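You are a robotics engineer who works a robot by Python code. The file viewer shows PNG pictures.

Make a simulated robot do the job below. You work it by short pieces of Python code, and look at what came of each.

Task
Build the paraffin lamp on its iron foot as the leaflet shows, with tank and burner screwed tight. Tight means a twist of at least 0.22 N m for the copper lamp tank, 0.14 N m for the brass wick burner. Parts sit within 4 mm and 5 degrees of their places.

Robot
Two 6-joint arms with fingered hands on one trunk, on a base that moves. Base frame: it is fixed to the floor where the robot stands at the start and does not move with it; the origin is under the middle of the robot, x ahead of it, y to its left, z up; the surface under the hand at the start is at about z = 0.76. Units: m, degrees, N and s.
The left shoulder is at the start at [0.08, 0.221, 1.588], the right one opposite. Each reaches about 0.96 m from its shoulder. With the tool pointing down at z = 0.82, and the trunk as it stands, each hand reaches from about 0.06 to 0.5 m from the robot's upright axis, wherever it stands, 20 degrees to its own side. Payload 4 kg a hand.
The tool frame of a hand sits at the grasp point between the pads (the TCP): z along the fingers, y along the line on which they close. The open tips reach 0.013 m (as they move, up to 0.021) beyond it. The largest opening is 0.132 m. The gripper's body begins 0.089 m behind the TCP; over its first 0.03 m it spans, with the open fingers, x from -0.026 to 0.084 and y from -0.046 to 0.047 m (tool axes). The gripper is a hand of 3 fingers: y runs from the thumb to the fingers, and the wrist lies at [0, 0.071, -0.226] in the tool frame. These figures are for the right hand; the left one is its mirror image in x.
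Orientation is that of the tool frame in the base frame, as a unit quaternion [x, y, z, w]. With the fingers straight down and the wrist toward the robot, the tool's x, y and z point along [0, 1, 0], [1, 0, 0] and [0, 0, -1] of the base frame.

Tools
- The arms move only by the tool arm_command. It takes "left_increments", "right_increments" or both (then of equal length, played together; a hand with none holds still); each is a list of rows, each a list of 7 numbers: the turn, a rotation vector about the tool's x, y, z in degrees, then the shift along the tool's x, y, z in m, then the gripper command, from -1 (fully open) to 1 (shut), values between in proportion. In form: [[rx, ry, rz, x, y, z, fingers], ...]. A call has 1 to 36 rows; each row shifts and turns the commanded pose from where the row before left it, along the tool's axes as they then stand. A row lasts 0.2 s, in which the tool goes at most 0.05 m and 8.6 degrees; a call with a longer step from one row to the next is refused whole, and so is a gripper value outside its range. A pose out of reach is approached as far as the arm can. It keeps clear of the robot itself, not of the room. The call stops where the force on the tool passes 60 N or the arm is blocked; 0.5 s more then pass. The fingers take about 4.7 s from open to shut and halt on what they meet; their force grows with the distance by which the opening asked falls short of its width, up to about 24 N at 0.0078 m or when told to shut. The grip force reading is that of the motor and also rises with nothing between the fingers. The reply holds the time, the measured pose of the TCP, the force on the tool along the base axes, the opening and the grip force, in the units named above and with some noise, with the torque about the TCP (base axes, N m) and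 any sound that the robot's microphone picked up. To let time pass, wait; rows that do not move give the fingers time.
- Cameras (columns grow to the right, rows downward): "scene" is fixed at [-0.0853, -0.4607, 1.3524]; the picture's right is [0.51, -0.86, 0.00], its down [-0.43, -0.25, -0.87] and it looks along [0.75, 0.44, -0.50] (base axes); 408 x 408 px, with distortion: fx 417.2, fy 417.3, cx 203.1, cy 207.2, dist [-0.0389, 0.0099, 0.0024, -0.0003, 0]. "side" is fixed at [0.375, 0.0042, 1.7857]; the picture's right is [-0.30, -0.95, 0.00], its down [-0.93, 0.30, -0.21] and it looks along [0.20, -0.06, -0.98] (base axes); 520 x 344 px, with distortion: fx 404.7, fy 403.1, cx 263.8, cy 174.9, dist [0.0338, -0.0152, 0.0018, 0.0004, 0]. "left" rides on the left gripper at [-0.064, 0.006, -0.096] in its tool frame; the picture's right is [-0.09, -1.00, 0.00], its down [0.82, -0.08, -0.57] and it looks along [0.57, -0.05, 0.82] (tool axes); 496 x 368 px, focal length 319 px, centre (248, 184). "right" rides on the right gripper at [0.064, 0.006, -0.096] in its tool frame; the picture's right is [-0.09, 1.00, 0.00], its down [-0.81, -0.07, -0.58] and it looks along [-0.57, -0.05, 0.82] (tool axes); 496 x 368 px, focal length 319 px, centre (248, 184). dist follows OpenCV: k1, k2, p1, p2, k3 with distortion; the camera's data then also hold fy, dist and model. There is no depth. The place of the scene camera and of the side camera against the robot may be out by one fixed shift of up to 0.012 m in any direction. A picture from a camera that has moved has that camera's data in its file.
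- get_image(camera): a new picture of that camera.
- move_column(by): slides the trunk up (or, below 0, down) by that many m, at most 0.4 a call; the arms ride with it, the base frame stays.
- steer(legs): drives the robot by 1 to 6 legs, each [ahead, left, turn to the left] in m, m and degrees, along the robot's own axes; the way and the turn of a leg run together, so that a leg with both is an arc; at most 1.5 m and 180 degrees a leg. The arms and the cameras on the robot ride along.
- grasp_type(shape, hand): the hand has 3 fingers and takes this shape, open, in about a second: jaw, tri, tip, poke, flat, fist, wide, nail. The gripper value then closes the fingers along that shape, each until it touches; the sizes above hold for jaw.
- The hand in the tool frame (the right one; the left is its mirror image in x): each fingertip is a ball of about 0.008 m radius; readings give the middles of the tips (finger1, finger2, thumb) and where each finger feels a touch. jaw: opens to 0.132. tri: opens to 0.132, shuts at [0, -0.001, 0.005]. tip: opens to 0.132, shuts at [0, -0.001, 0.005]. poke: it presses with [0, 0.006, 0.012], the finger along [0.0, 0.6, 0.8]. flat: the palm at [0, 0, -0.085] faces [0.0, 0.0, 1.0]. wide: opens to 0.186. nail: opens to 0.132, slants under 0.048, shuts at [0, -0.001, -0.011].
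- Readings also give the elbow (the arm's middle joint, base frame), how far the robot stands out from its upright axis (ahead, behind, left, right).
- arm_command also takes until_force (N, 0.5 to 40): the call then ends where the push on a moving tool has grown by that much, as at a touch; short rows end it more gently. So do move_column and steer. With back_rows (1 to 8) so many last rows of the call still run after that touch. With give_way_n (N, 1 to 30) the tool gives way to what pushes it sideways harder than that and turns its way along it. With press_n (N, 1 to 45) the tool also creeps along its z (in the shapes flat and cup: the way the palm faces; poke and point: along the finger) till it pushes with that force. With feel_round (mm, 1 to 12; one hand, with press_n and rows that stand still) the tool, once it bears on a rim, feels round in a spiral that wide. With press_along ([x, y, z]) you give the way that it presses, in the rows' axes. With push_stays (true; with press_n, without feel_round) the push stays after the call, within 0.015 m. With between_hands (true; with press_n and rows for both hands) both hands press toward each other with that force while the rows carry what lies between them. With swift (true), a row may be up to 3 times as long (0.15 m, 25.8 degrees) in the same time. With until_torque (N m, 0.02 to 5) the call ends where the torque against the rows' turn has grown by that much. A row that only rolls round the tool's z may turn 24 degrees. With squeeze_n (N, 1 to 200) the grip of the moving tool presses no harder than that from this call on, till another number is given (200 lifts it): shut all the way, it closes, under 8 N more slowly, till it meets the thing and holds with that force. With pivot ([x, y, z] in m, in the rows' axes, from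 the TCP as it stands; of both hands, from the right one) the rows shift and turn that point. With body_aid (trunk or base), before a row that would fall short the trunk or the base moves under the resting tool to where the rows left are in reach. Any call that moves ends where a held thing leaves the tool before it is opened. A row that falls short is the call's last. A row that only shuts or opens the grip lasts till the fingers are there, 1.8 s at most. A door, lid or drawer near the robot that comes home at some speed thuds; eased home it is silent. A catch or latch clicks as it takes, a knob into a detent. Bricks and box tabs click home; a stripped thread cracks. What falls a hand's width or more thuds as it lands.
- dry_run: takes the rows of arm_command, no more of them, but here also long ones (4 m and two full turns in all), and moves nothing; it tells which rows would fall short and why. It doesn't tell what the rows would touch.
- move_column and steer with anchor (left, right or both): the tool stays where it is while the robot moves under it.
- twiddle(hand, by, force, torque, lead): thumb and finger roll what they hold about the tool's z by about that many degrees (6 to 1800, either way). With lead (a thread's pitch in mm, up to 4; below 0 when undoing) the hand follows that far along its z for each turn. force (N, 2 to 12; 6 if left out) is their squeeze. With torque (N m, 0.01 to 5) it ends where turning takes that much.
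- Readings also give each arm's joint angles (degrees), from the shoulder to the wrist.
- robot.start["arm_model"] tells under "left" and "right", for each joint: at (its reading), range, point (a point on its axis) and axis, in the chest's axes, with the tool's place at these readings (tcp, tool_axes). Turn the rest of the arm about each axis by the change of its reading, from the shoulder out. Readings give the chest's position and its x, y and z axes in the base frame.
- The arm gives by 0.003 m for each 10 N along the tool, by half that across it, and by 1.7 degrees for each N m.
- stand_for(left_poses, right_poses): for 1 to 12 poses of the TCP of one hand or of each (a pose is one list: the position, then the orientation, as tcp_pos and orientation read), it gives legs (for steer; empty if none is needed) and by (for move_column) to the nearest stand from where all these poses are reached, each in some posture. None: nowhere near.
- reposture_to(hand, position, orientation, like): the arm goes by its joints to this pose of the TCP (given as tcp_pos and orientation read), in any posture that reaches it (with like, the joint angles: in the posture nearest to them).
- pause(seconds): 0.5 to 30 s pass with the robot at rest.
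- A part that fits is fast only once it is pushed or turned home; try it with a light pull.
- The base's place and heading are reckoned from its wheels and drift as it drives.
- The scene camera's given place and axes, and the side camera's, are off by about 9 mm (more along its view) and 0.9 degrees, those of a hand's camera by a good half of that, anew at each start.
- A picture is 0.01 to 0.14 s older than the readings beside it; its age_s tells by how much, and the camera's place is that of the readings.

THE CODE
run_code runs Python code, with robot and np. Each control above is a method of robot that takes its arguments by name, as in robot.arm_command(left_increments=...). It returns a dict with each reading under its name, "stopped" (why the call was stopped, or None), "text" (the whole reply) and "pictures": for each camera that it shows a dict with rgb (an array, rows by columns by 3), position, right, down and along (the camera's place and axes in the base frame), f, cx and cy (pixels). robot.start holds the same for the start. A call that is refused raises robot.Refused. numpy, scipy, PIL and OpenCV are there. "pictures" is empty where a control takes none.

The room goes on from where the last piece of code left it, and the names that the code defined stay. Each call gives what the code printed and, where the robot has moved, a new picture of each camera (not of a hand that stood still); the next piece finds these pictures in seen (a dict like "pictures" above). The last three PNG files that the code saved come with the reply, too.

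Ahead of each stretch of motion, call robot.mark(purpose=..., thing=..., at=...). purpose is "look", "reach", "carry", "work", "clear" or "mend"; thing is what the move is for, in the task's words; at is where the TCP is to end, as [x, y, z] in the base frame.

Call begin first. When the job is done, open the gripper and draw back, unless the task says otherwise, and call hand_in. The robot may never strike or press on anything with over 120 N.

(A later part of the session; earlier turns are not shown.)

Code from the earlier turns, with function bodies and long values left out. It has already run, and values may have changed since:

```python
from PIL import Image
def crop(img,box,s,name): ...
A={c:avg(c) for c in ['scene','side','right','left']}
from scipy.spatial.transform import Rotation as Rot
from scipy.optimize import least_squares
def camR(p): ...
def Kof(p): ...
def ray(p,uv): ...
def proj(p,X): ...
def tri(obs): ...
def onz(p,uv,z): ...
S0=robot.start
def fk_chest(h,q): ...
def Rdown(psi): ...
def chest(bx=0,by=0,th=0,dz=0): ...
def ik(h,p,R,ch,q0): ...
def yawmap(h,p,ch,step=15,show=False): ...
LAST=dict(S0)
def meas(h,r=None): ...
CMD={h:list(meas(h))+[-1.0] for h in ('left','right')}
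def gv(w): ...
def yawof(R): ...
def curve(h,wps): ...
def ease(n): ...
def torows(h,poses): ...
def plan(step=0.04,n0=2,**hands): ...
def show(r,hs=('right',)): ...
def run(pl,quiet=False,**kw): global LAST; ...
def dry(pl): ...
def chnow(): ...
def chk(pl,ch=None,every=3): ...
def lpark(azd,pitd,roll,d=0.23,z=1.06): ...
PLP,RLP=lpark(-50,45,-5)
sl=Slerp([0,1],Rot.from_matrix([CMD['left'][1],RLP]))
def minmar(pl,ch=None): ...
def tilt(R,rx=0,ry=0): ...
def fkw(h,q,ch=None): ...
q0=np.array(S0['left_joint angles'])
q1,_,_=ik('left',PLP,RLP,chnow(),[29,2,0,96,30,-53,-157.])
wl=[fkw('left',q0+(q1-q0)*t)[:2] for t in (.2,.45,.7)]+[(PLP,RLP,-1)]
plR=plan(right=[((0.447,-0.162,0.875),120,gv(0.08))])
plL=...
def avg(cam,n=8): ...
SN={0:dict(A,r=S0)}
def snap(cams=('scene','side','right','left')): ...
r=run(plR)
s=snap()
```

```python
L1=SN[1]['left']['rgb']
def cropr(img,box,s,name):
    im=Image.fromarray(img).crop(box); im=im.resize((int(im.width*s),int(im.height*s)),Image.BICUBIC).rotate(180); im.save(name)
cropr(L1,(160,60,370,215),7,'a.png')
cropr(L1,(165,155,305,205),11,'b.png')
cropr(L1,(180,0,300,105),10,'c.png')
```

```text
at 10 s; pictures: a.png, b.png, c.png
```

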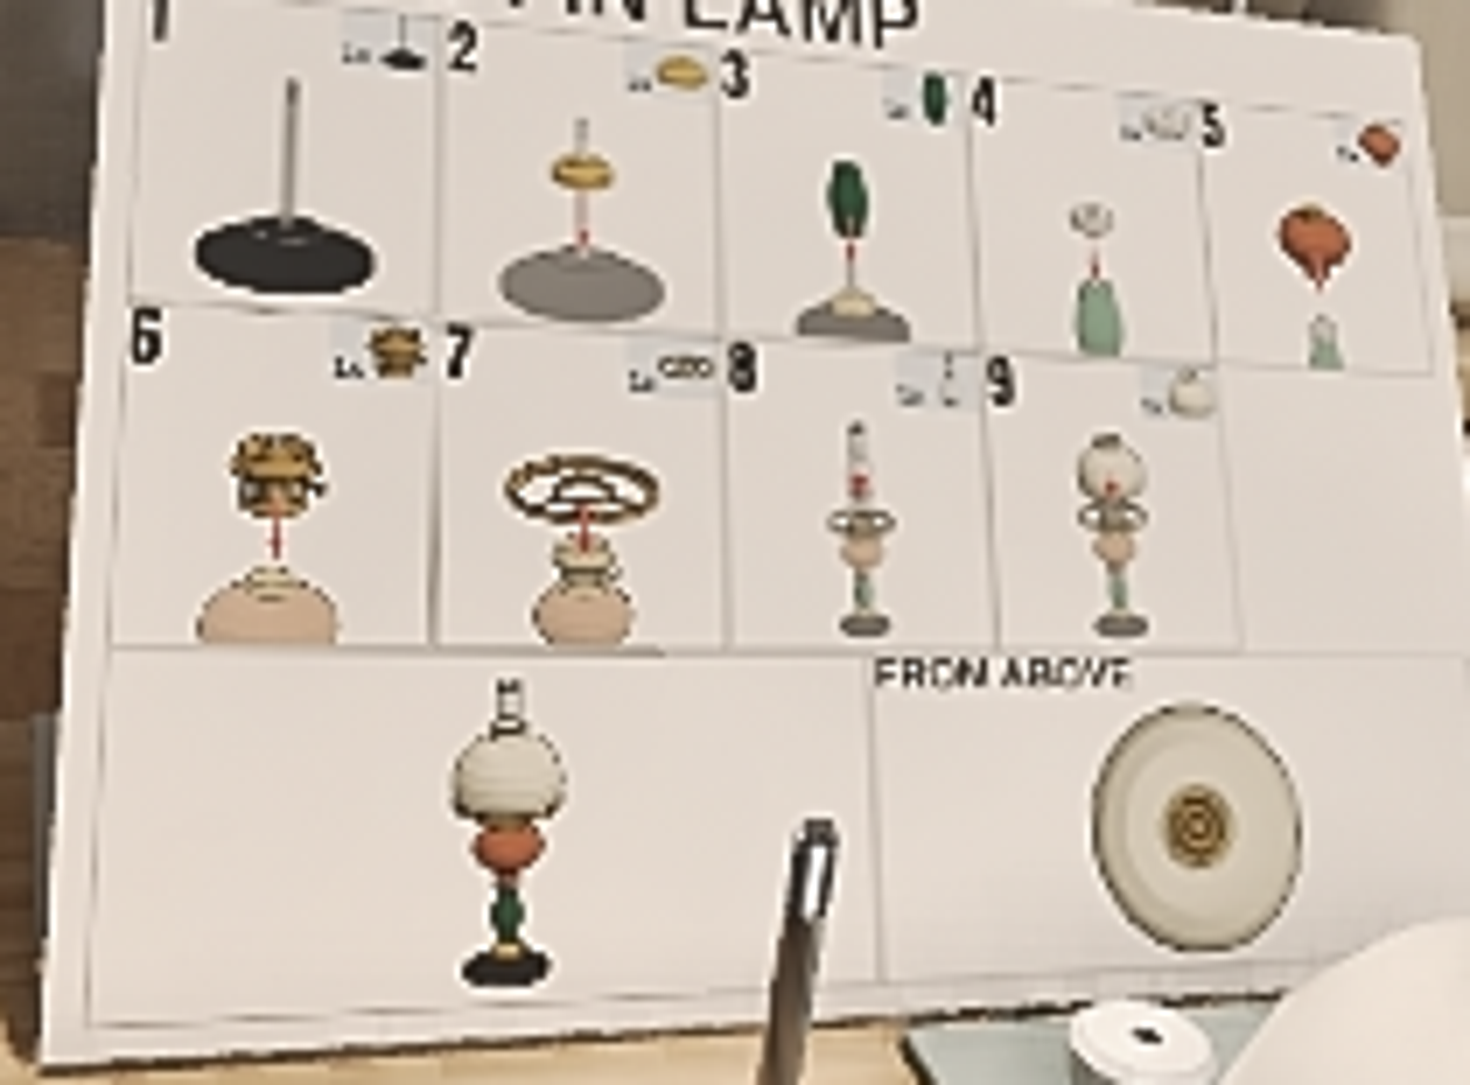

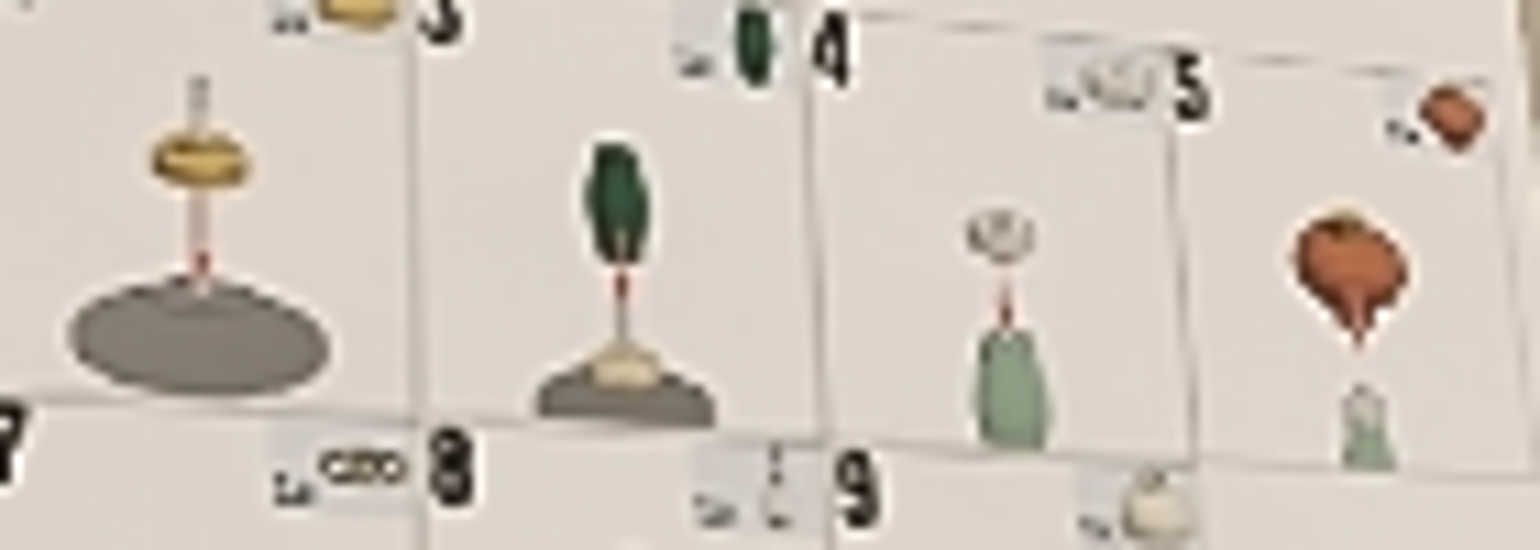

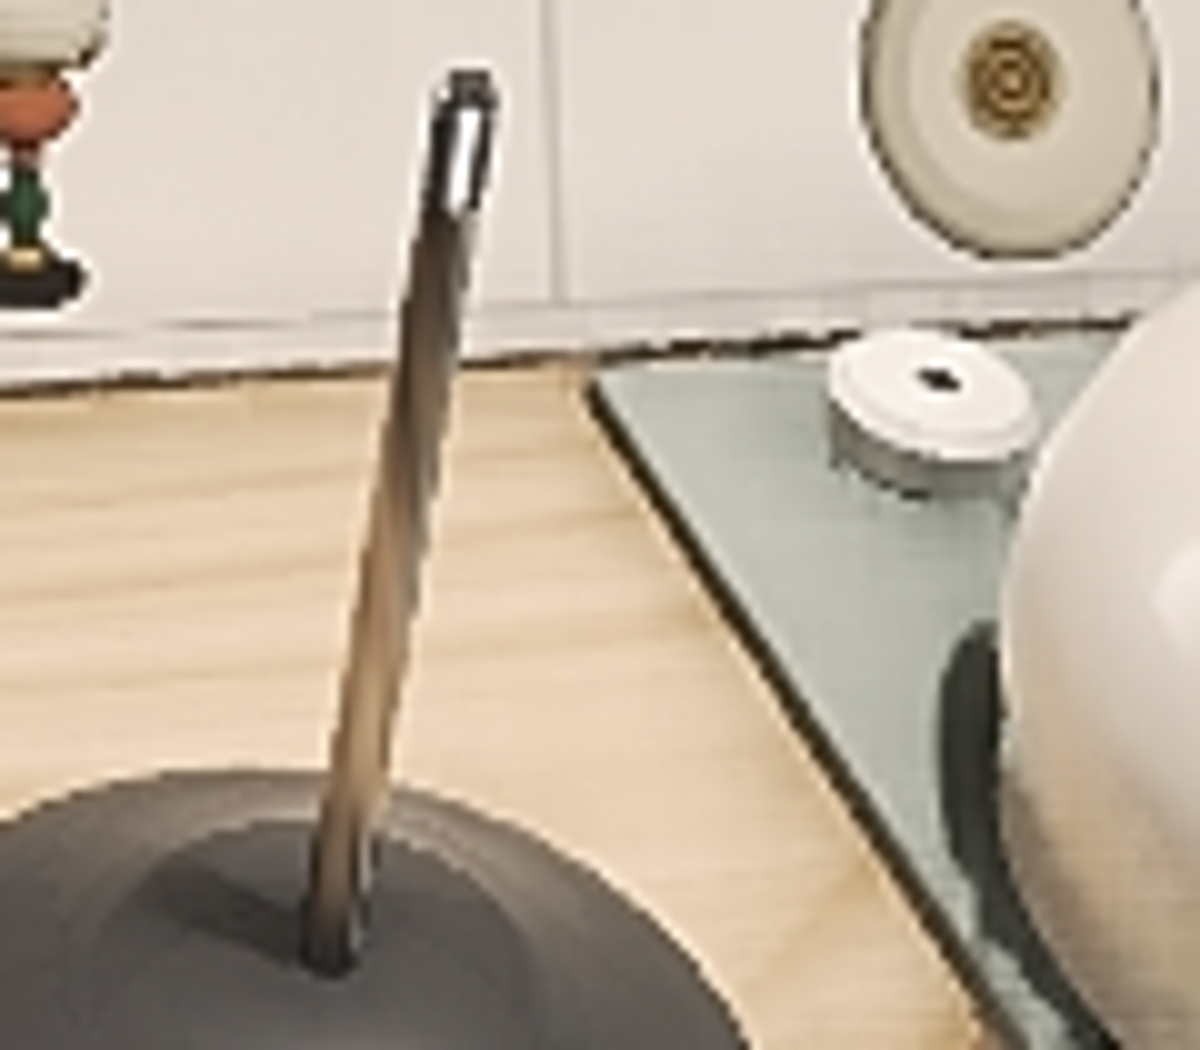

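```python
from PIL import ImageDraw
def blob(p,uv,r,dark=True):
    g=p['f32'].mean(2); uv=np.array(uv,float)
    for it in range(4):
        yy,xx=np.mgrid[:g.shape[0],:g.shape[1]]; d=np.hypot(xx+.5-uv[0],yy+.5-uv[1])
        bg=np.percentile(g[(d>r)&(d<r+1.2)],25 if dark else 75); w=np.clip((bg-g) if dark else (g-bg),0,None)*(d<=r); w=np.clip(w-.15*w.max(),0,.6*w.max())
        uv=np.array([(w*(xx+.5)).sum(),(w*(yy+.5)).sum()])/w.sum()
    return uv
OB={}
def ob(n,k,c,uv,r=None): OB[(n,k,c)]=np.array(uv if r is None else blob(SN[k][c],uv,r),float)
ob('brass',0,'scene',(211.9,303.4),2.6);ob('brass',0,'side',(318.5,213.4),2.6);ob('brass',1,'right',(234.5,97.7),8)
ob('green',0,'scene',(173.9,238.9),2.6);ob('green',0,'side',(257.3,197.1),2.8);ob('green',1,'right',(370.5,304.6),7);ob('green',1,'left',(32,6),4.5)
ob('white',0,'scene',(231.1,212.4),2);ob('white',0,'side',(232.5,108.5),2.8);ob('white',1,'left',(206.2,67.2),3.2)
ob('rodtop',0,'scene',(159.3,160.2));ob('rodtop',0,'side',(153.9,130.9));ob('rodtop',1,'left',(253.1,96.9))
ob('rodbase',0,'scene',(160.9,198.9));ob('rodbase',0,'side',(165.5,144.9));ob('rodbase',1,'left',(267.2,9.3))
ob('shade',0,'scene',(201.7,196.7));ob('shade',0,'side',(236.9,143.2));ob('shade',1,'left',(132.5,83.3))
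ob('chim',0,'scene',(144.1,179.3));ob('chim',0,'side',(208.1,187.2));ob('chim',1,'left',(63.8,76.6))
ob('wick',0,'scene',(330.2,287.9));ob('wick',0,'side',(379,144));ob('wick',0,'right',(238.9,64))
ob('tank',0,'scene',(272.7,304.1));ob('tank',0,'side',(376.1,200.7))
ob('ring',0,'scene',(255,277.4));ob('ring',0,'side',(315.2,163.7))
ob('lfabove',0,'scene',(262.2,205.4),5);ob('lfabove',0,'side',(253.4,84.1),5.2);ob('lfabove',1,'left',(198.8,96.6),7)
ob('lffoot',0,'scene',(225.8,125),6);ob('lffoot',0,'side',(146,16.3),11);ob('lffoot',1,'left',(329.4,178.4),14)
ob('lftank',1,'scene',(311.3,149.7),6.5);ob('lftank',0,'side',(283.7,21.5),7.5);ob('lftank',1,'left',(182.2,180.6),7)
ob('lfgreen',0,'scene',(266.6,131),5);ob('lfgreen',0,'side',(213.7,12.8),6);ob('lfgreen',1,'left',(248.8,186.6),6.5)
ob('lfBL',0,'scene',(190.7,177.7));ob('lfBL',0,'side',(138.9,83.8));ob('lfBL',1,'left',(364.3,62.7))
ob('lfBR',0,'scene',(284.6,239.7));ob('lfBR',0,'side',(293,103));ob('lfBR',1,'right',(103.8,316))
ob('lfTL',1,'scene',(230.4,89.5));ob('lfTL',1,'left',(353,232.5))
ob('lfTR',1,'scene',(341,128));ob('lfTR',1,'left',(167.5,209.3))
ob('matFL',0,'side',(215.6,97.2));ob('matFL',1,'left',(240.2,67.5))
ob('matFR',0,'side',(401,119));ob('matFR',0,'right',(305.7,142))
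ob('matNL',0,'scene',(125.25,243.8));ob('matNL',0,'side',(196.8,213.4))
ob('matNR',0,'scene',(266,393));ob('matNR',0,'side',(394.4,238.8))
def montage(items,name,hw=10,s=9,cols=8):
    W=2*hw*s; rows=(len(items)+cols-1)//cols; M=Image.new('RGB',(cols*W,rows*W))
    for i,(lab,p,uv,*more) in enumerate(items):
        im=Image.fromarray(p['rgb']).transform((W,W),Image.EXTENT,(uv[0]-hw,uv[1]-hw,uv[0]+hw,uv[1]+hw),Image.BICUBIC); d=ImageDraw.Draw(im)
        c=W/2; d.line((c-5,c,c+5,c),fill='red');d.line((c,c-5,c,c+5),fill='red'); d.text((2,2),lab,fill='cyan')
        for m in more:
            x,y=c+(m[0]-uv[0])*s,c+(m[1]-uv[1])*s; d.ellipse((x-2,y-2,x+2,y+2),outline='lime')
        M.paste(im,((i%cols)*W,(i//cols)*W))
    M.save(name)
montage([('%s %d %s'%k,SN[k[1]][k[2]],v) for k,v in OB.items()],'a.png')
def overlay(p,box,s,name,curves=(),pts=()):
    im=Image.fromarray(p['rgb']).transform((int((box[2]-box[0])*s),int((box[3]-box[1])*s)),Image.EXTENT,box,Image.BICUBIC); d=ImageDraw.Draw(im)
    cols=['red','lime','cyan','magenta','yellow']
    for i,c in enumerate(curves):
        u=(proj(p,c)-box[:2])*s
        for x,y in u: d.ellipse((x-.8,y-.8,x+.8,y+.8),fill=cols[i%5])
    for i,X in enumerate(pts):
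        x,y=((proj(p,X)-box[:2])*s)[0]; d.line((x-5,y,x+5,y),fill=cols[i%5]);d.line((x,y-5,x,y+5),fill=cols[i%5])
    if name: im.save(name)
    return im
def ball(p,C,r=0.008):
    v=C-p['position']; D=np.linalg.norm(v); v/=D; a=np.cross(v,[1,0.3,0.1]);a/=np.linalg.norm(a);b=np.cross(v,a); t=np.linspace(0,2*np.pi,50)[:,None]
    return C+r/np.sqrt(1-(r/D)**2)*(a*np.cos(t)+b*np.sin(t))
def circ(c,r,n=60): t=np.linspace(0,2*np.pi,n,endpoint=False); return np.array(c)+r*np.c_[np.cos(t),np.sin(t),0*t]
def tips(r,h): p,R=meas(h,r); return p+np.array(r[h+'_fingertips'])@R.T
overlay(SN[1]['right'],(60,80,440,230),4,'b.png',[ball(SN[1]['right'],t) for t in tips(SN[1]['r'],'right')])
overlay(SN[1]['left'],(0,80,496,230),3,'c.png',[ball(SN[1]['left'],t) for t in tips(SN[1]['r'],'left')])
```

```text
at 10 s; pictures: a.png, b.png, c.png
```

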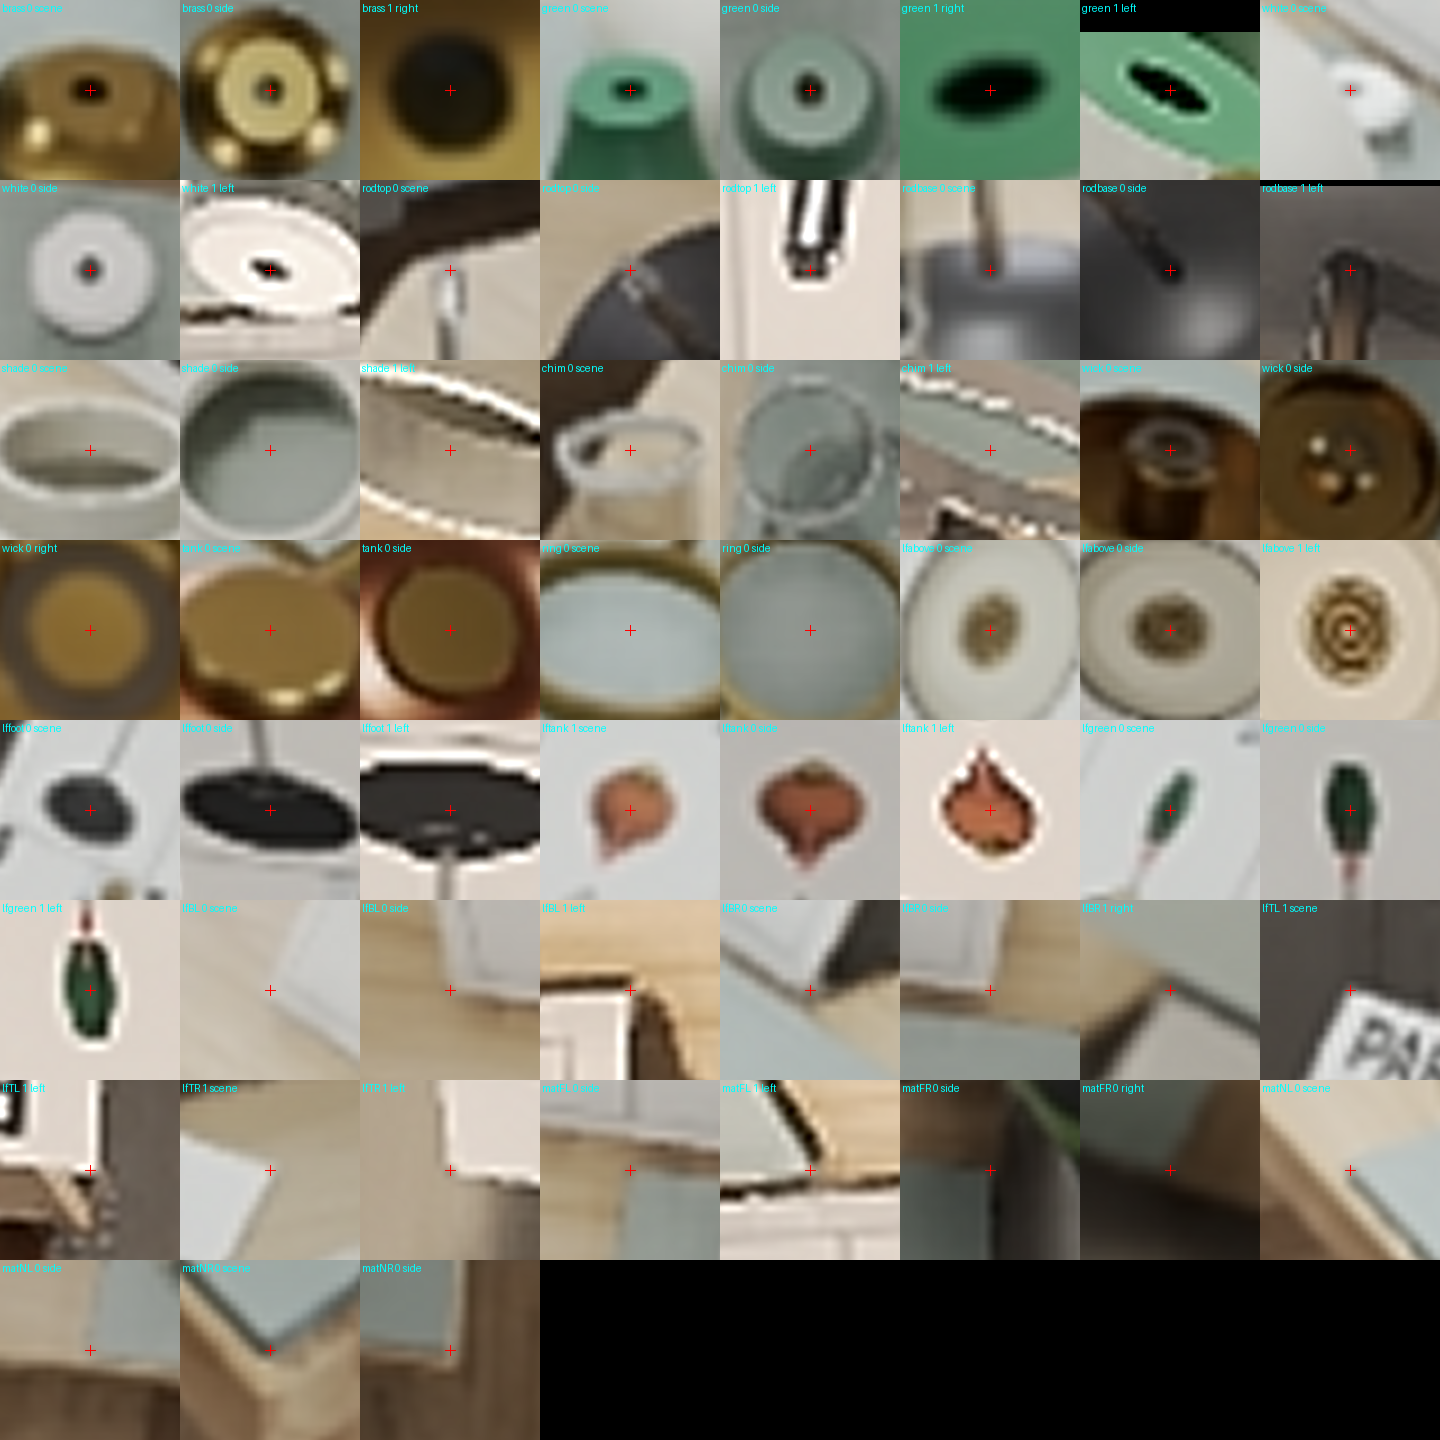

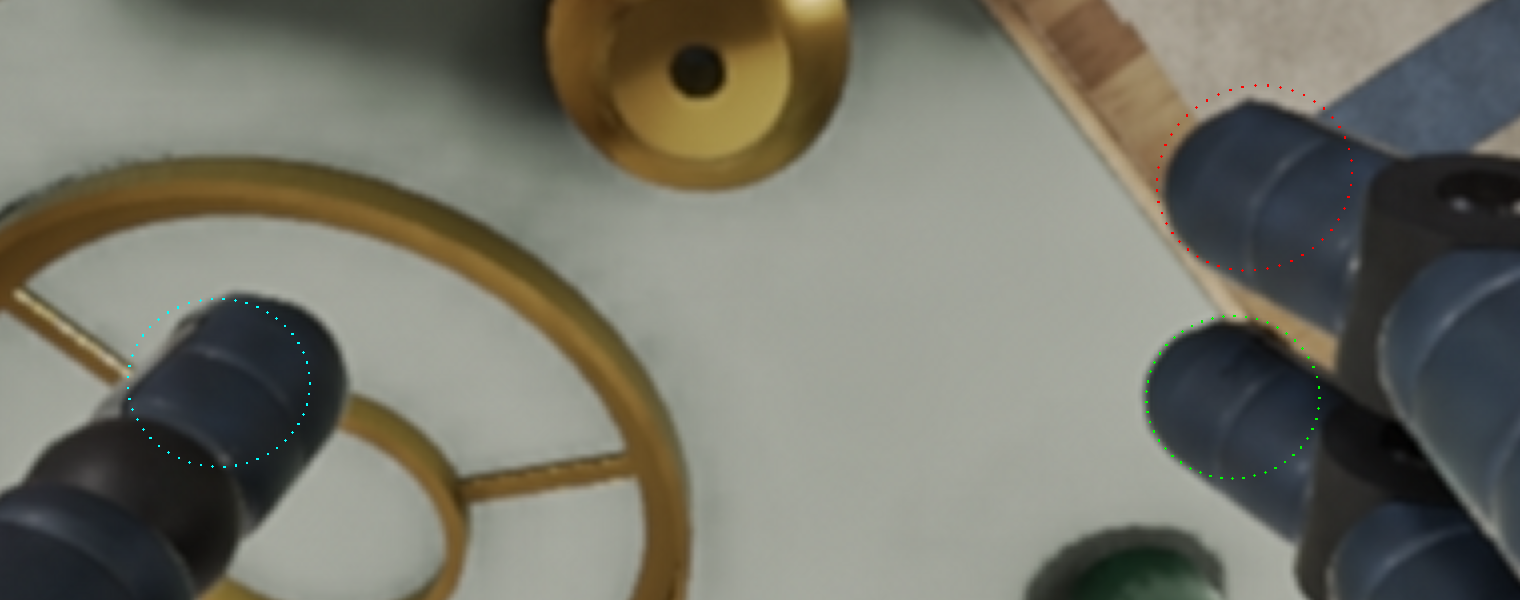

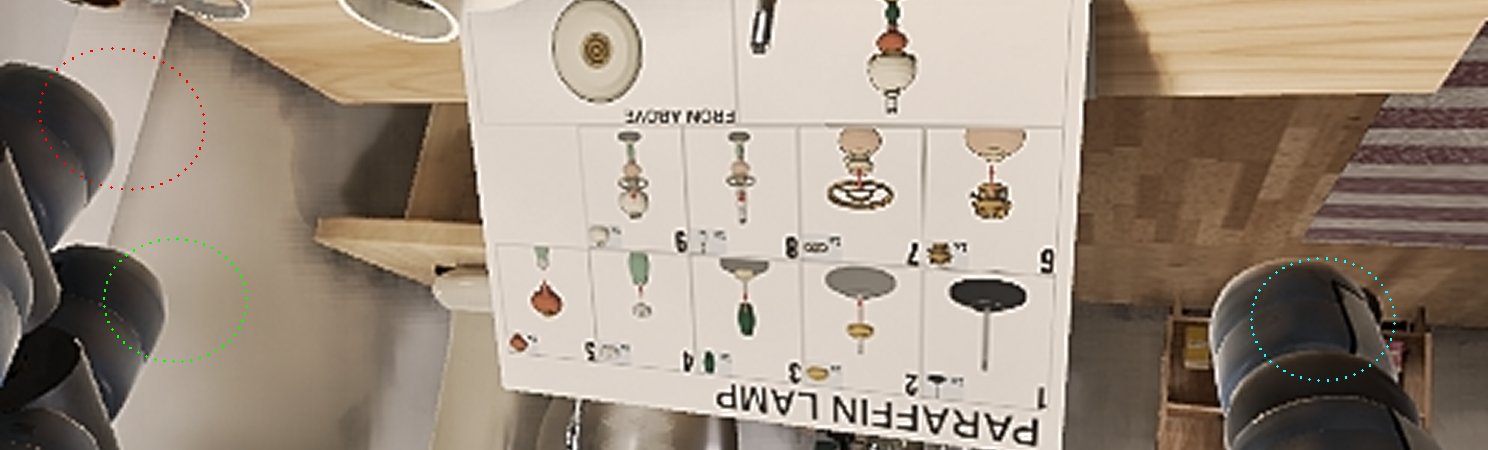

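```python
ob('rodtop',0,'side',(153.4,130.6))
TIPOB=[(1,'right',0,(373,127)),(1,'right',1,(367,180)),(1,'right',2,(125,174)),(1,'left',0,(12,124)),(1,'left',1,(31,182)),(1,'left',2,(428,187))]
TOOLOB=[]   # (name, snap, cam, hand, uv): point fixed in a tool frame
SIG={'rodtop':.5,'rodbase':.6,'shade':.5,'chim':.5,'ring':.5,'wick':.5,'tank':.5}
CAMS=['scene','side','right','left']; CAL={c:np.zeros(6) for c in CAMS}; EPOCH={}; DRIFT=np.zeros(3); JIT={}
PRIOR=[]
def cal(p,c,x=None,k=None,drift=None,jit=None):
    x=CAL[c] if x is None else x; q=dict(p); R=camR(p); pos=np.array(p['position'])+R@x[:3]; R=R@Rot.from_rotvec(x[3:]).as_matrix()
    if jit is not None: pos=pos+jit[:3]; R=Rot.from_rotvec(jit[3:]).as_matrix()@R
    if drift is not None:
        Rz=Rot.from_rotvec([0,0,drift[2]]).as_matrix(); pos=Rz@pos+[drift[0],drift[1],0]; R=Rz@R
    q['position']=pos; q['right'],q['down'],q['along']=R.T; return q
PRE=set()
def C(k,c): 
    hand=c in('left','right'); return cal(SN[k][c],c,drift=DRIFT if hand and k in PRE else None,jit=JIT.get((k,c)))
PT={}
def bundle(verbose=True):
    global DRIFT
    names=sorted({k[0] for k in OB}); views=sorted({k[1:] for k in OB}|{(t[0],t[1]) for t in TIPOB}|{(t[1],t[2]) for t in TOOLOB}); hv=sorted({v for v in views if v[1] in('left','right')}|{(t[1],t[3]) for t in TOOLOB})
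    tn=sorted({t[0] for t in TOOLOB})
    X0=[PT[n] if n in PT else tri([(SN[k[1]][k[2]],v) for k,v in OB.items() if k[0]==n])[0] for n in names]+[PT.get(n,np.zeros(3)) for n in tn]
    x0=np.r_[np.concatenate([CAL[c] for c in CAMS]),DRIFT,np.zeros(6*len(hv)),np.ravel(X0)]
    def unpack(x):
        cl={c:x[6*i:6*i+6] for i,c in enumerate(CAMS)}; dr=x[24:27]; jt={v:x[27+6*i:33+6*i] for i,v in enumerate(hv)}; X=dict(zip(names+tn,x[27+6*len(hv):].reshape(-1,3))); return cl,dr,jt,X
    def res(x):
        cl,dr,jt,X=unpack(x); cv={v:cal(SN[v[0]][v[1]],v[1],cl[v[1]],drift=dr if v in jt and v[0] in PRE else None,jit=jt.get(v)) for v in views}; o=[]
        for (n,k,c),uv in OB.items(): o.append((proj(cv[k,c],X[n])[0]-uv)/SIG.get(n,.8 if n[:3] in('mat','lfB','lfT') else .3))
        for n,k,c,h,uv in TOOLOB:
            p,R=meas(h,SN[k]['r']); W=p+R@X[n]; j=jt[k,h]; cp=p+R@[.064,0,-.096]; W=cp+j[:3]+Rot.from_rotvec(j[3:]).apply(W-cp)
            if k in PRE: W=Rot.from_rotvec([0,0,dr[2]]).apply(W)+[dr[0],dr[1],0]
            o.append((proj(cv[k,c],W)[0]-uv)/.5)
        for k,h,i,uv in TIPOB: o.append((proj(cal(SN[k][h],h,cl[h]),tips(SN[k]['r'],h)[i])[0]-uv)/4)
        for c in CAMS: o.append(cl[c]/(np.r_[.008,.008,.01,.01,.01,.01] if c in('scene','side') else np.r_[.003,.003,.004,.006,.006,.006]))
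        o.append(dr/[.006,.006,.01])
        for v in hv: o.append(jt[v]/np.r_[[.0005]*3,[.0015]*3])
        o.append((X['rodtop']-X['rodbase'])[:2]/.0002)
        mz=np.array([X[n][2] for n in names if n[:3]=='mat']); o.append((mz-mz.mean())/.0005)
        for fn in PRIOR: o.append(np.atleast_1d(fn(X)))
        return np.concatenate(o)
    s=least_squares(res,x0,x_scale=.003,loss='soft_l1',f_scale=2); cl,dr,jt,X=unpack(s.x); CAL.update(cl); DRIFT=dr; JIT.update(jt); PT.update(X)
    sd=np.sqrt(np.diag(np.linalg.inv(s.jac.T@s.jac))); sds=unpack(sd)
    print('cost',s.cost,'n',len(s.fun)-len(s.x),'drift',dr)
    for c in CAMS: print(c,cl[c][:3]*1e3,np.degrees(cl[c][3:]),'sd',sds[0][c][:3]*1e3)
    for n in names+tn:
        if verbose or n[:2] not in('lf','ma'): print(n,X[n],(sds[3][n]*1e3).round(1),[(k[1],k[2],(proj(C(k[1],k[2]),X[n])[0]-v).round(1).tolist()) for k,v in OB.items() if k[0]==n and np.linalg.norm(proj(C(k[1],k[2]),X[n])[0]-v)>.7])
bundle()
```

```text
cost 13.840435533042914 n 70 drift [-0. -0. -0.]
scene [-0.289  -0.0244 11.8109] [-0.1995  0.3694 -0.1076] sd [3.2933 3.5345 2.6774]
side [-0.3119 -6.1412 -3.3428] [ 0.1764  0.0433 -0.6103] sd [3.8941 4.313  2.7675]
right [-0.315  -0.2865 -4.3101] [-0.2266  0.0472  0.0901] sd [1.0768 1.0986 1.3807]
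left [ 6.7412 -0.4558  4.6372] [0.4048 0.0768 0.0987] sd [1.1012 0.9778 1.2743]
brass [ 0.4543 -0.1662  0.7852] [0.9 0.7 2.2] []
chim [0.5634 0.0672 0.9467] [0.9 1.3 1.3] []
green [ 0.5292 -0.0301  0.8438] [1.  1.  1.5] []
lfBL [0.9345 0.1826 0.7661] [3.1 2.  3. ] []
lfBR [ 0.7605 -0.1988  0.7637] [3.1 1.4 3.2] [(0, 'scene', [-0.5, 0.7])]
lfTL [1.0692 0.1194 1.0262] [4.1 2.3 2.6] []
lfTR [ 0.8937 -0.2617  1.0256] [3.  2.2 2.8] []
lfabove [ 0.8248 -0.1087  0.8048] [1.8 1.3 2.4] []
lffoot [1.0035 0.0973 0.9366] [2.4 1.6 2.2] []
lfgreen [ 0.9488 -0.0552  0.9615] [2.1 1.5 2.3] []
lftank [ 0.8815 -0.2015  0.9605] [2.  1.4 2.4] []
matFL [ 0.8355 -0.0061  0.7664] [2.5 2.4 2.6] []
matFR [ 0.6305 -0.4602  0.7663] [1.4 1.8 2.6] []
matNL [0.546  0.1259 0.7663] [2.2 2.2 2.6] []
matNR [ 0.3394 -0.3293  0.7663] [1.7 1.4 2.6] []
ring [ 0.5796 -0.2008  0.7756] [1.7 1.1 2.8] []
rodbase [0.7357 0.1533 0.7919] [1.4 1.4 2. ] []
rodtop [0.7357 0.1533 0.9096] [1.4 1.4 1.5] []
shade [ 0.6601 -0.0204  0.8818] [1.2 1.3 1.7] []
tank [ 0.4381 -0.2913  0.8562] [1.4 1.1 2.5] []
white [ 0.7844 -0.0387  0.7829] [1.6 1.3 2.2] []
wick [ 0.5701 -0.3577  0.8229] [0.9 0.9 2.6] []
at 10 s; pictures: none, as the robot has not moved
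```

```python
def lathe(c,prof,n=70): return [circ([c[0],c[1],z],r,n) for r,z in prof]
def views(c,prof,vs,name,size=700,m=1.25,n=70):
    cs=lathe(c,prof,n); ims=[]
    for k,cam in vs:
        p=C(k,cam); u=proj(p,np.vstack(cs)); mid=(u.min(0)+u.max(0))/2; hw=(u.max(0)-u.min(0)).max()/2*m
        ims.append(overlay(p,(mid[0]-hw,mid[1]-hw,mid[0]+hw,mid[1]+hw),size/2/hw,None,cs))
    M=Image.new('RGB',(size*len(ims),size))
    for i,im in enumerate(ims): M.paste(im,(i*size,0))
    M.save(name)
views(PT['brass'],[(.025,.7655),(.025,.7715),(.016,.7785),(.015,.7852),(.0047,.7852)],[(0,'scene'),(1,'right')],'a.png')
views(PT['green'],[(.014,.7655),(.021,.81),(.0155,.8438),(.0047,.8438)],[(0,'scene'),(1,'right')],'b.png')
views(PT['white'],[(.015,.7655),(.019,.770),(.019,.779),(.015,.7829)],[(0,'scene'),(1,'left'),(1,'side')],'c.png',500)
```

```text
at 10 s; pictures: a.png, b.png, c.png
```

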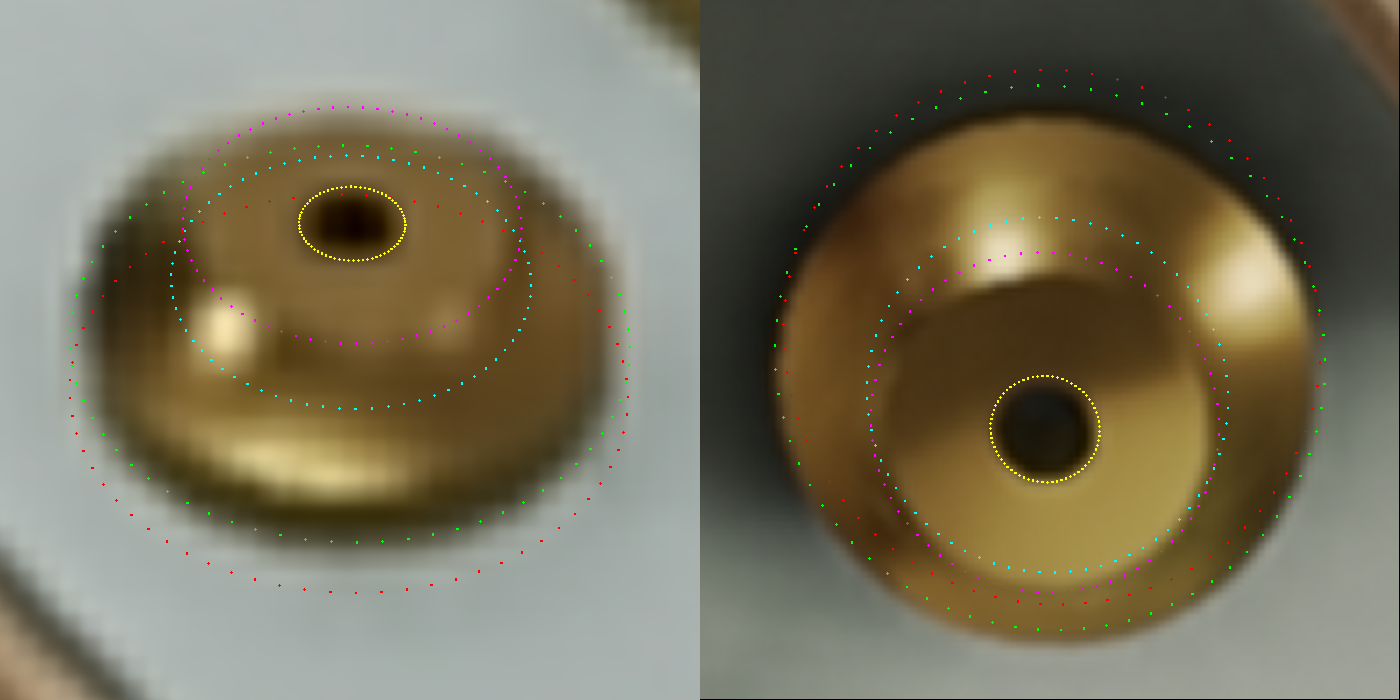

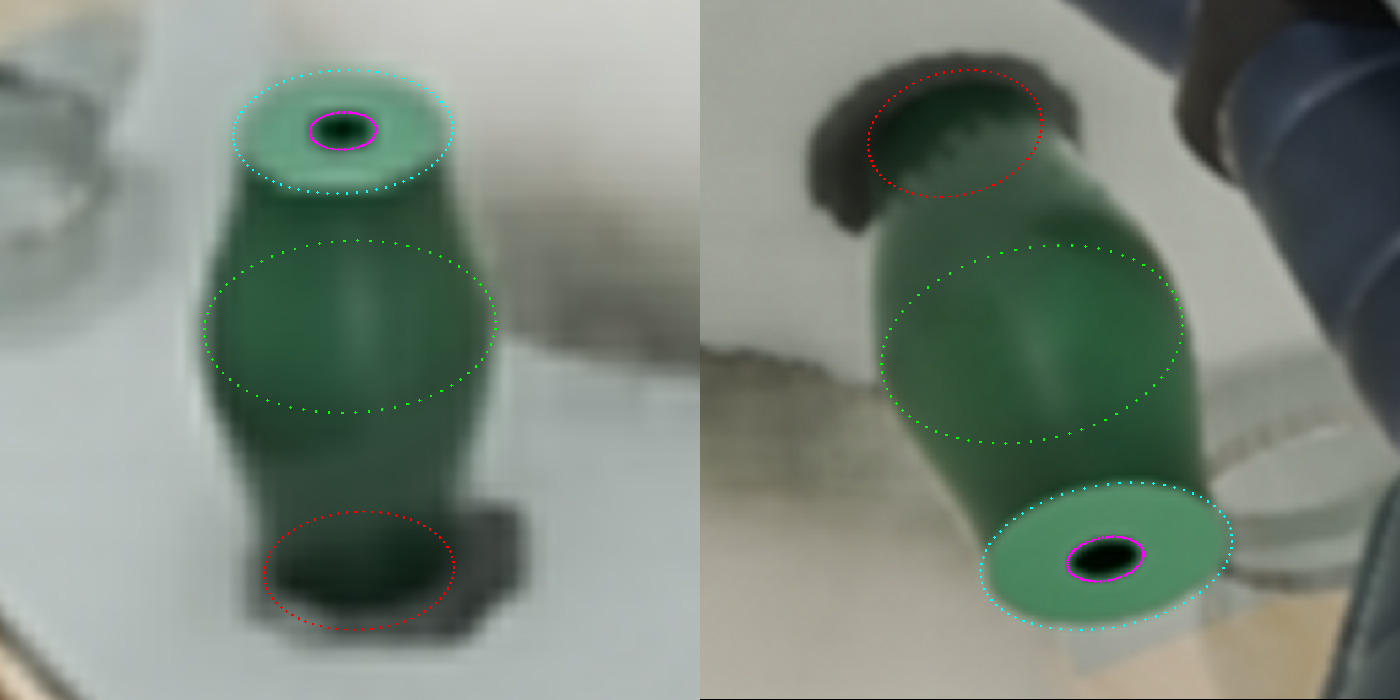

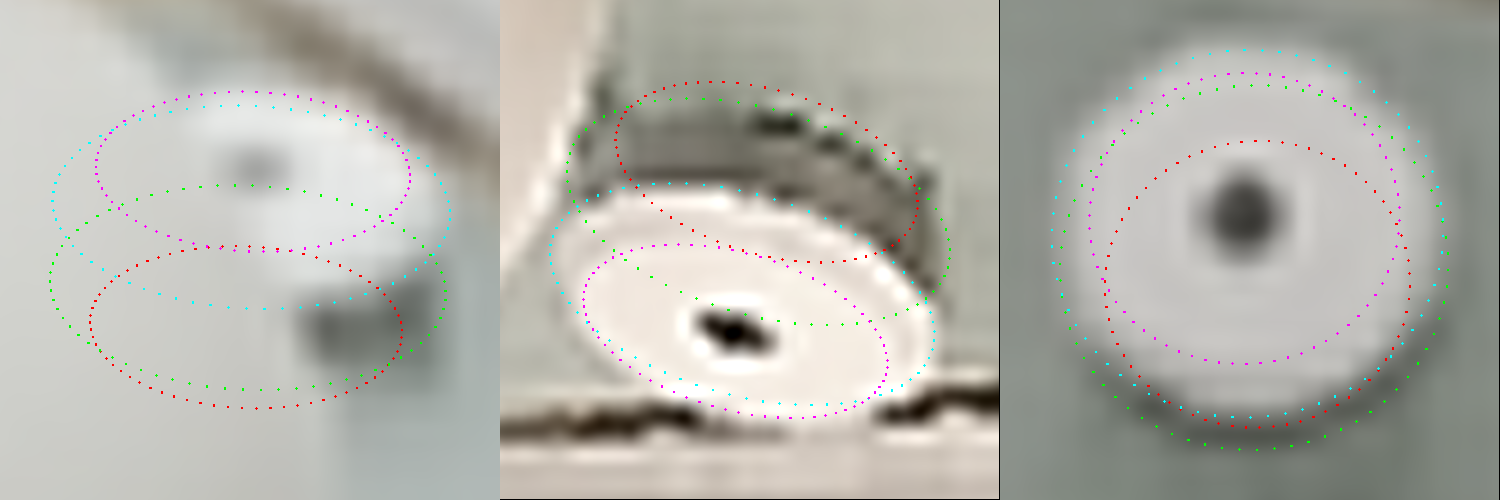

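```python
def sync(h='right'): CMD[h][:2]=meas(h)
sync('right');sync('left')
b=PT['brass']; yv=Rdown(120)[:,1]; t=b-0.001*yv
robot.mark(purpose='reach',thing='brass collar',at=[float(t[0]),float(t[1]),0.783])
r=run(plan(step=.03,right=[((t[0],t[1],0.83),120,gv(.066)),((t[0],t[1],0.792),120)]))
r=run(plan(step=.0015,right=[((t[0],t[1],0.779),120)]),until_force=2)
print(r['text'])
s=snap(('scene','side','right'))
crop(s['right']['rgb'],(100,80,400,300),4,'a.png');crop(s['scene']['rgb'],(170,255,260,335),10,'b.png')
```

```text
right pos [ 0.454  -0.1666  0.7936] yaw 119.9 z [ 0.0058  0.0015 -1.    ] w 0.0653 grip 0.1 F [-0.2, 0.9, -0.3] M [0.01, 0.01, -0.01]
t 11.8 stopped None {"right joints allow a turn about the tool's z of": [80.0, -50.0]}
right pos [ 0.4549 -0.1664  0.7815] yaw 119.8 z [ 0.0053  0.0035 -1.    ] w 0.0657 grip 0.0 F [0.9, 0.0, 0.8] M [0.04, 0.04, -0.03]
t 14.4 stopped stopped in row 10 (right hand): the force on the tool changed by as much as was asked; the commanded pose now lies on the row's line, as far along as the tool got {'right_touch': [[0.0075, 0.0418, 0.0146], None, None], "right joints allow a turn about the tool's z of": [60.0, -50.0], 'stopped in row 10 (right hand)': "the force on the tool changed by as much as was asked; the commanded pose now lies on the row's line, as far along as the tool got"}
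clock: 14.4
left_tcp_pos: [0.5763, 0.3282, 1.0579]
left_orientation: [0.847, -0.368, 0.329, 0.195]
left_ft_force: [0.2, 0.1, 0.2]
left_moment: [-0.01, 0.01, -0.01]
left_width: 0.1319
left_grip_force: 0.1
left_shape: jaw
left_fingertips: [[-0.0129, 0.074, 0.0057], [0.0122, 0.0738, 0.0051], [0.0002, -0.0751, 0.0035]]
left_joint angles: [29.2, 3.6, 0.0, 92.9, 31.2, -52.2, -158.5]
left_elbow: [0.1322, 0.2501, 1.2159]
right_tcp_pos: [0.4549, -0.1664, 0.7815]
right_orientation: [-0.257, 0.966, 0.001, 0.003]
right_ft_force: [0.9, 0.0, 0.8]
right_moment: [0.04, 0.04, -0.03]
right_width: 0.0657
right_grip_force: 0.0
right_shape: jaw
right_fingertips: [[0.0123, 0.0406, 0.0046], [-0.0125, 0.0406, 0.0045], [-0.0006, -0.0419, 0.0042]]
right_touch: [[0.0075, 0.0418, 0.0146], -, -]
right_joint angles: [-19.4, 9.2, 0.0, 47.9, -47.6, -59.2, -74.3]
right_elbow: [0.1753, -0.1849, 1.2234]
right joints allow a turn about the tool's z of: [60.0, -50.0]
trunk travel left (down, up): [-0.84, 0.0]
robot x, y, heading: [0.0026, -0.0009, -0.1]
stands out: [0.649, 0.291, 0.47, 0.322]
chest position: [-0.0075, -0.0104, 1.5881]
chest axes: [[1.0, 0.0, 0.0047], [0.0, 1.0, 0.006], [-0.0047, -0.006, 1.0]]
stopped in row 10 (right hand): the force on the tool changed by as much as was asked; the commanded pose now lies on the row's line, as far along as the tool got
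snap 2
at 14 s; pictures: scene, right, side, a.png, b.png
```

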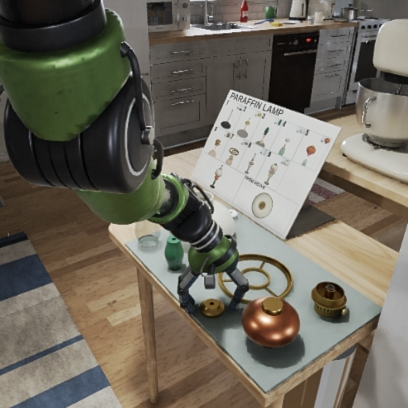

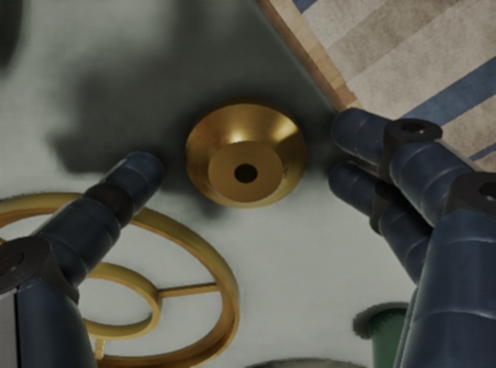

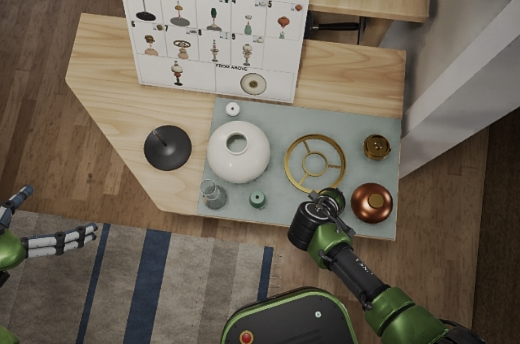

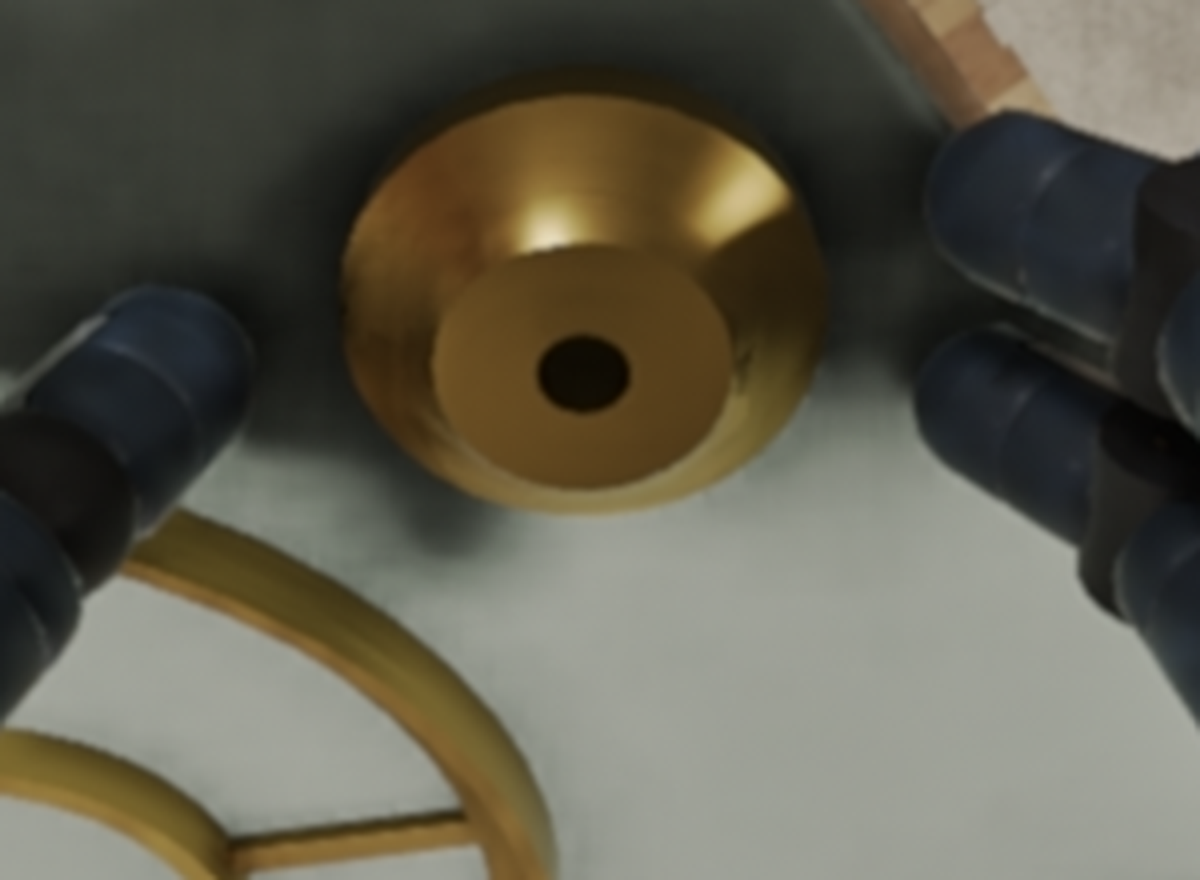

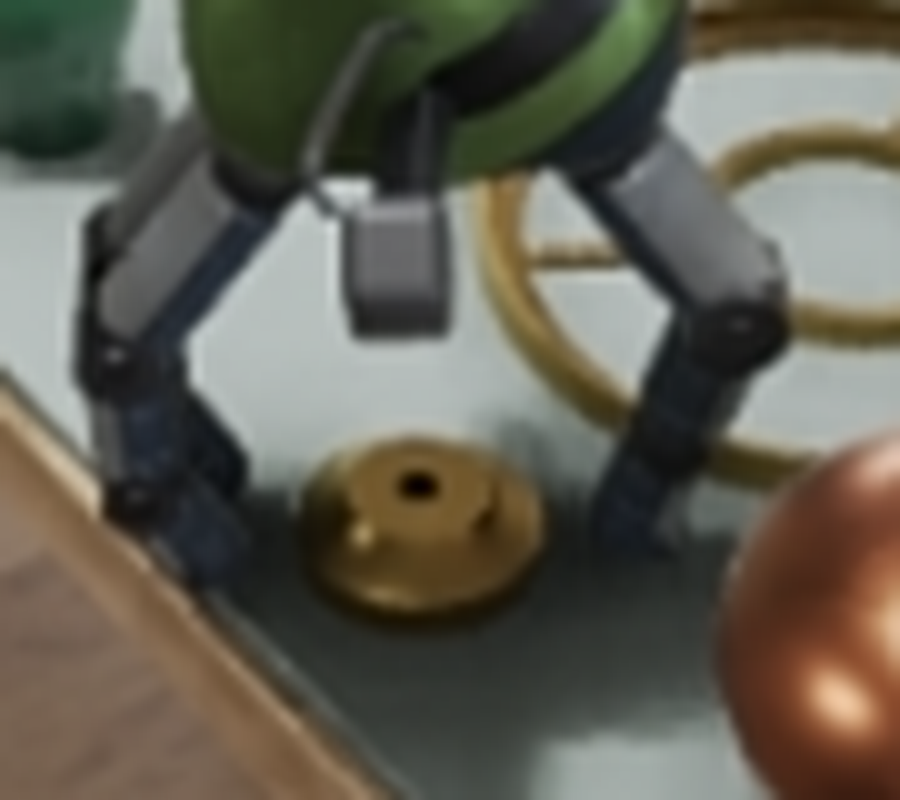

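```python
ob('brass',2,'right',(246,173.4),14)
PRIOR.append(lambda X:(X['matNL'][2]-0.7672)/.001)
bundle(False)
def intool(X,h='right',r=None): p,R=meas(h,r); return R.T@(X-p)
print(intool(PT['brass']))
views(PT['brass'],[(.024,.7672),(.024,.7745),(.0138,PT['brass'][2]),(.0043,PT['brass'][2])],[(2,'scene'),(2,'right')],'a.png')
```

```text
cost 17.138902468996903 n 73 drift [-0. -0. -0.]
scene [ 0.3332  1.3766 11.3593] [-0.1442  0.3473 -0.1032] sd [3.2791 3.4548 2.6076]
side [ 0.4832 -6.0797 -3.2647] [ 0.1771  0.0151 -0.6078] sd [3.8799 4.3028 2.7537]
right [ 0.5109  0.6825 -4.7092] [-0.0411 -0.126  -0.0069] sd [1.0202 0.9804 1.2779]
left [ 6.7389 -0.4953  4.6518] [0.4113 0.0583 0.1231] sd [1.104  0.9722 1.2762]
brass [ 0.4545 -0.1666  0.784 ] [0.9 0.7 1.6] []
chim [0.5633 0.0668 0.9464] [0.9 1.3 1. ] []
green [ 0.529  -0.0304  0.8434] [0.9 1.  1.1] []
ring [ 0.5796 -0.2012  0.775 ] [1.7 1.1 2.3] []
rodbase [0.7357 0.1531 0.7917] [1.3 1.3 1.6] []
rodtop [0.7357 0.1531 0.9094] [1.3 1.3 1.3] []
shade [ 0.66   -0.0207  0.8815] [1.2 1.3 1.3] []
tank [ 0.438  -0.2918  0.8554] [1.4 1.1 2.1] []
white [ 0.7844 -0.039   0.7826] [1.5 1.2 1.6] []
wick [ 0.5701 -0.358   0.8222] [0.9 0.9 2. ] [(0, 'side', [-0.1, 0.7])]
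[ 0.0004 -0.     -0.0025]
at 14 s; pictures: a.png
```

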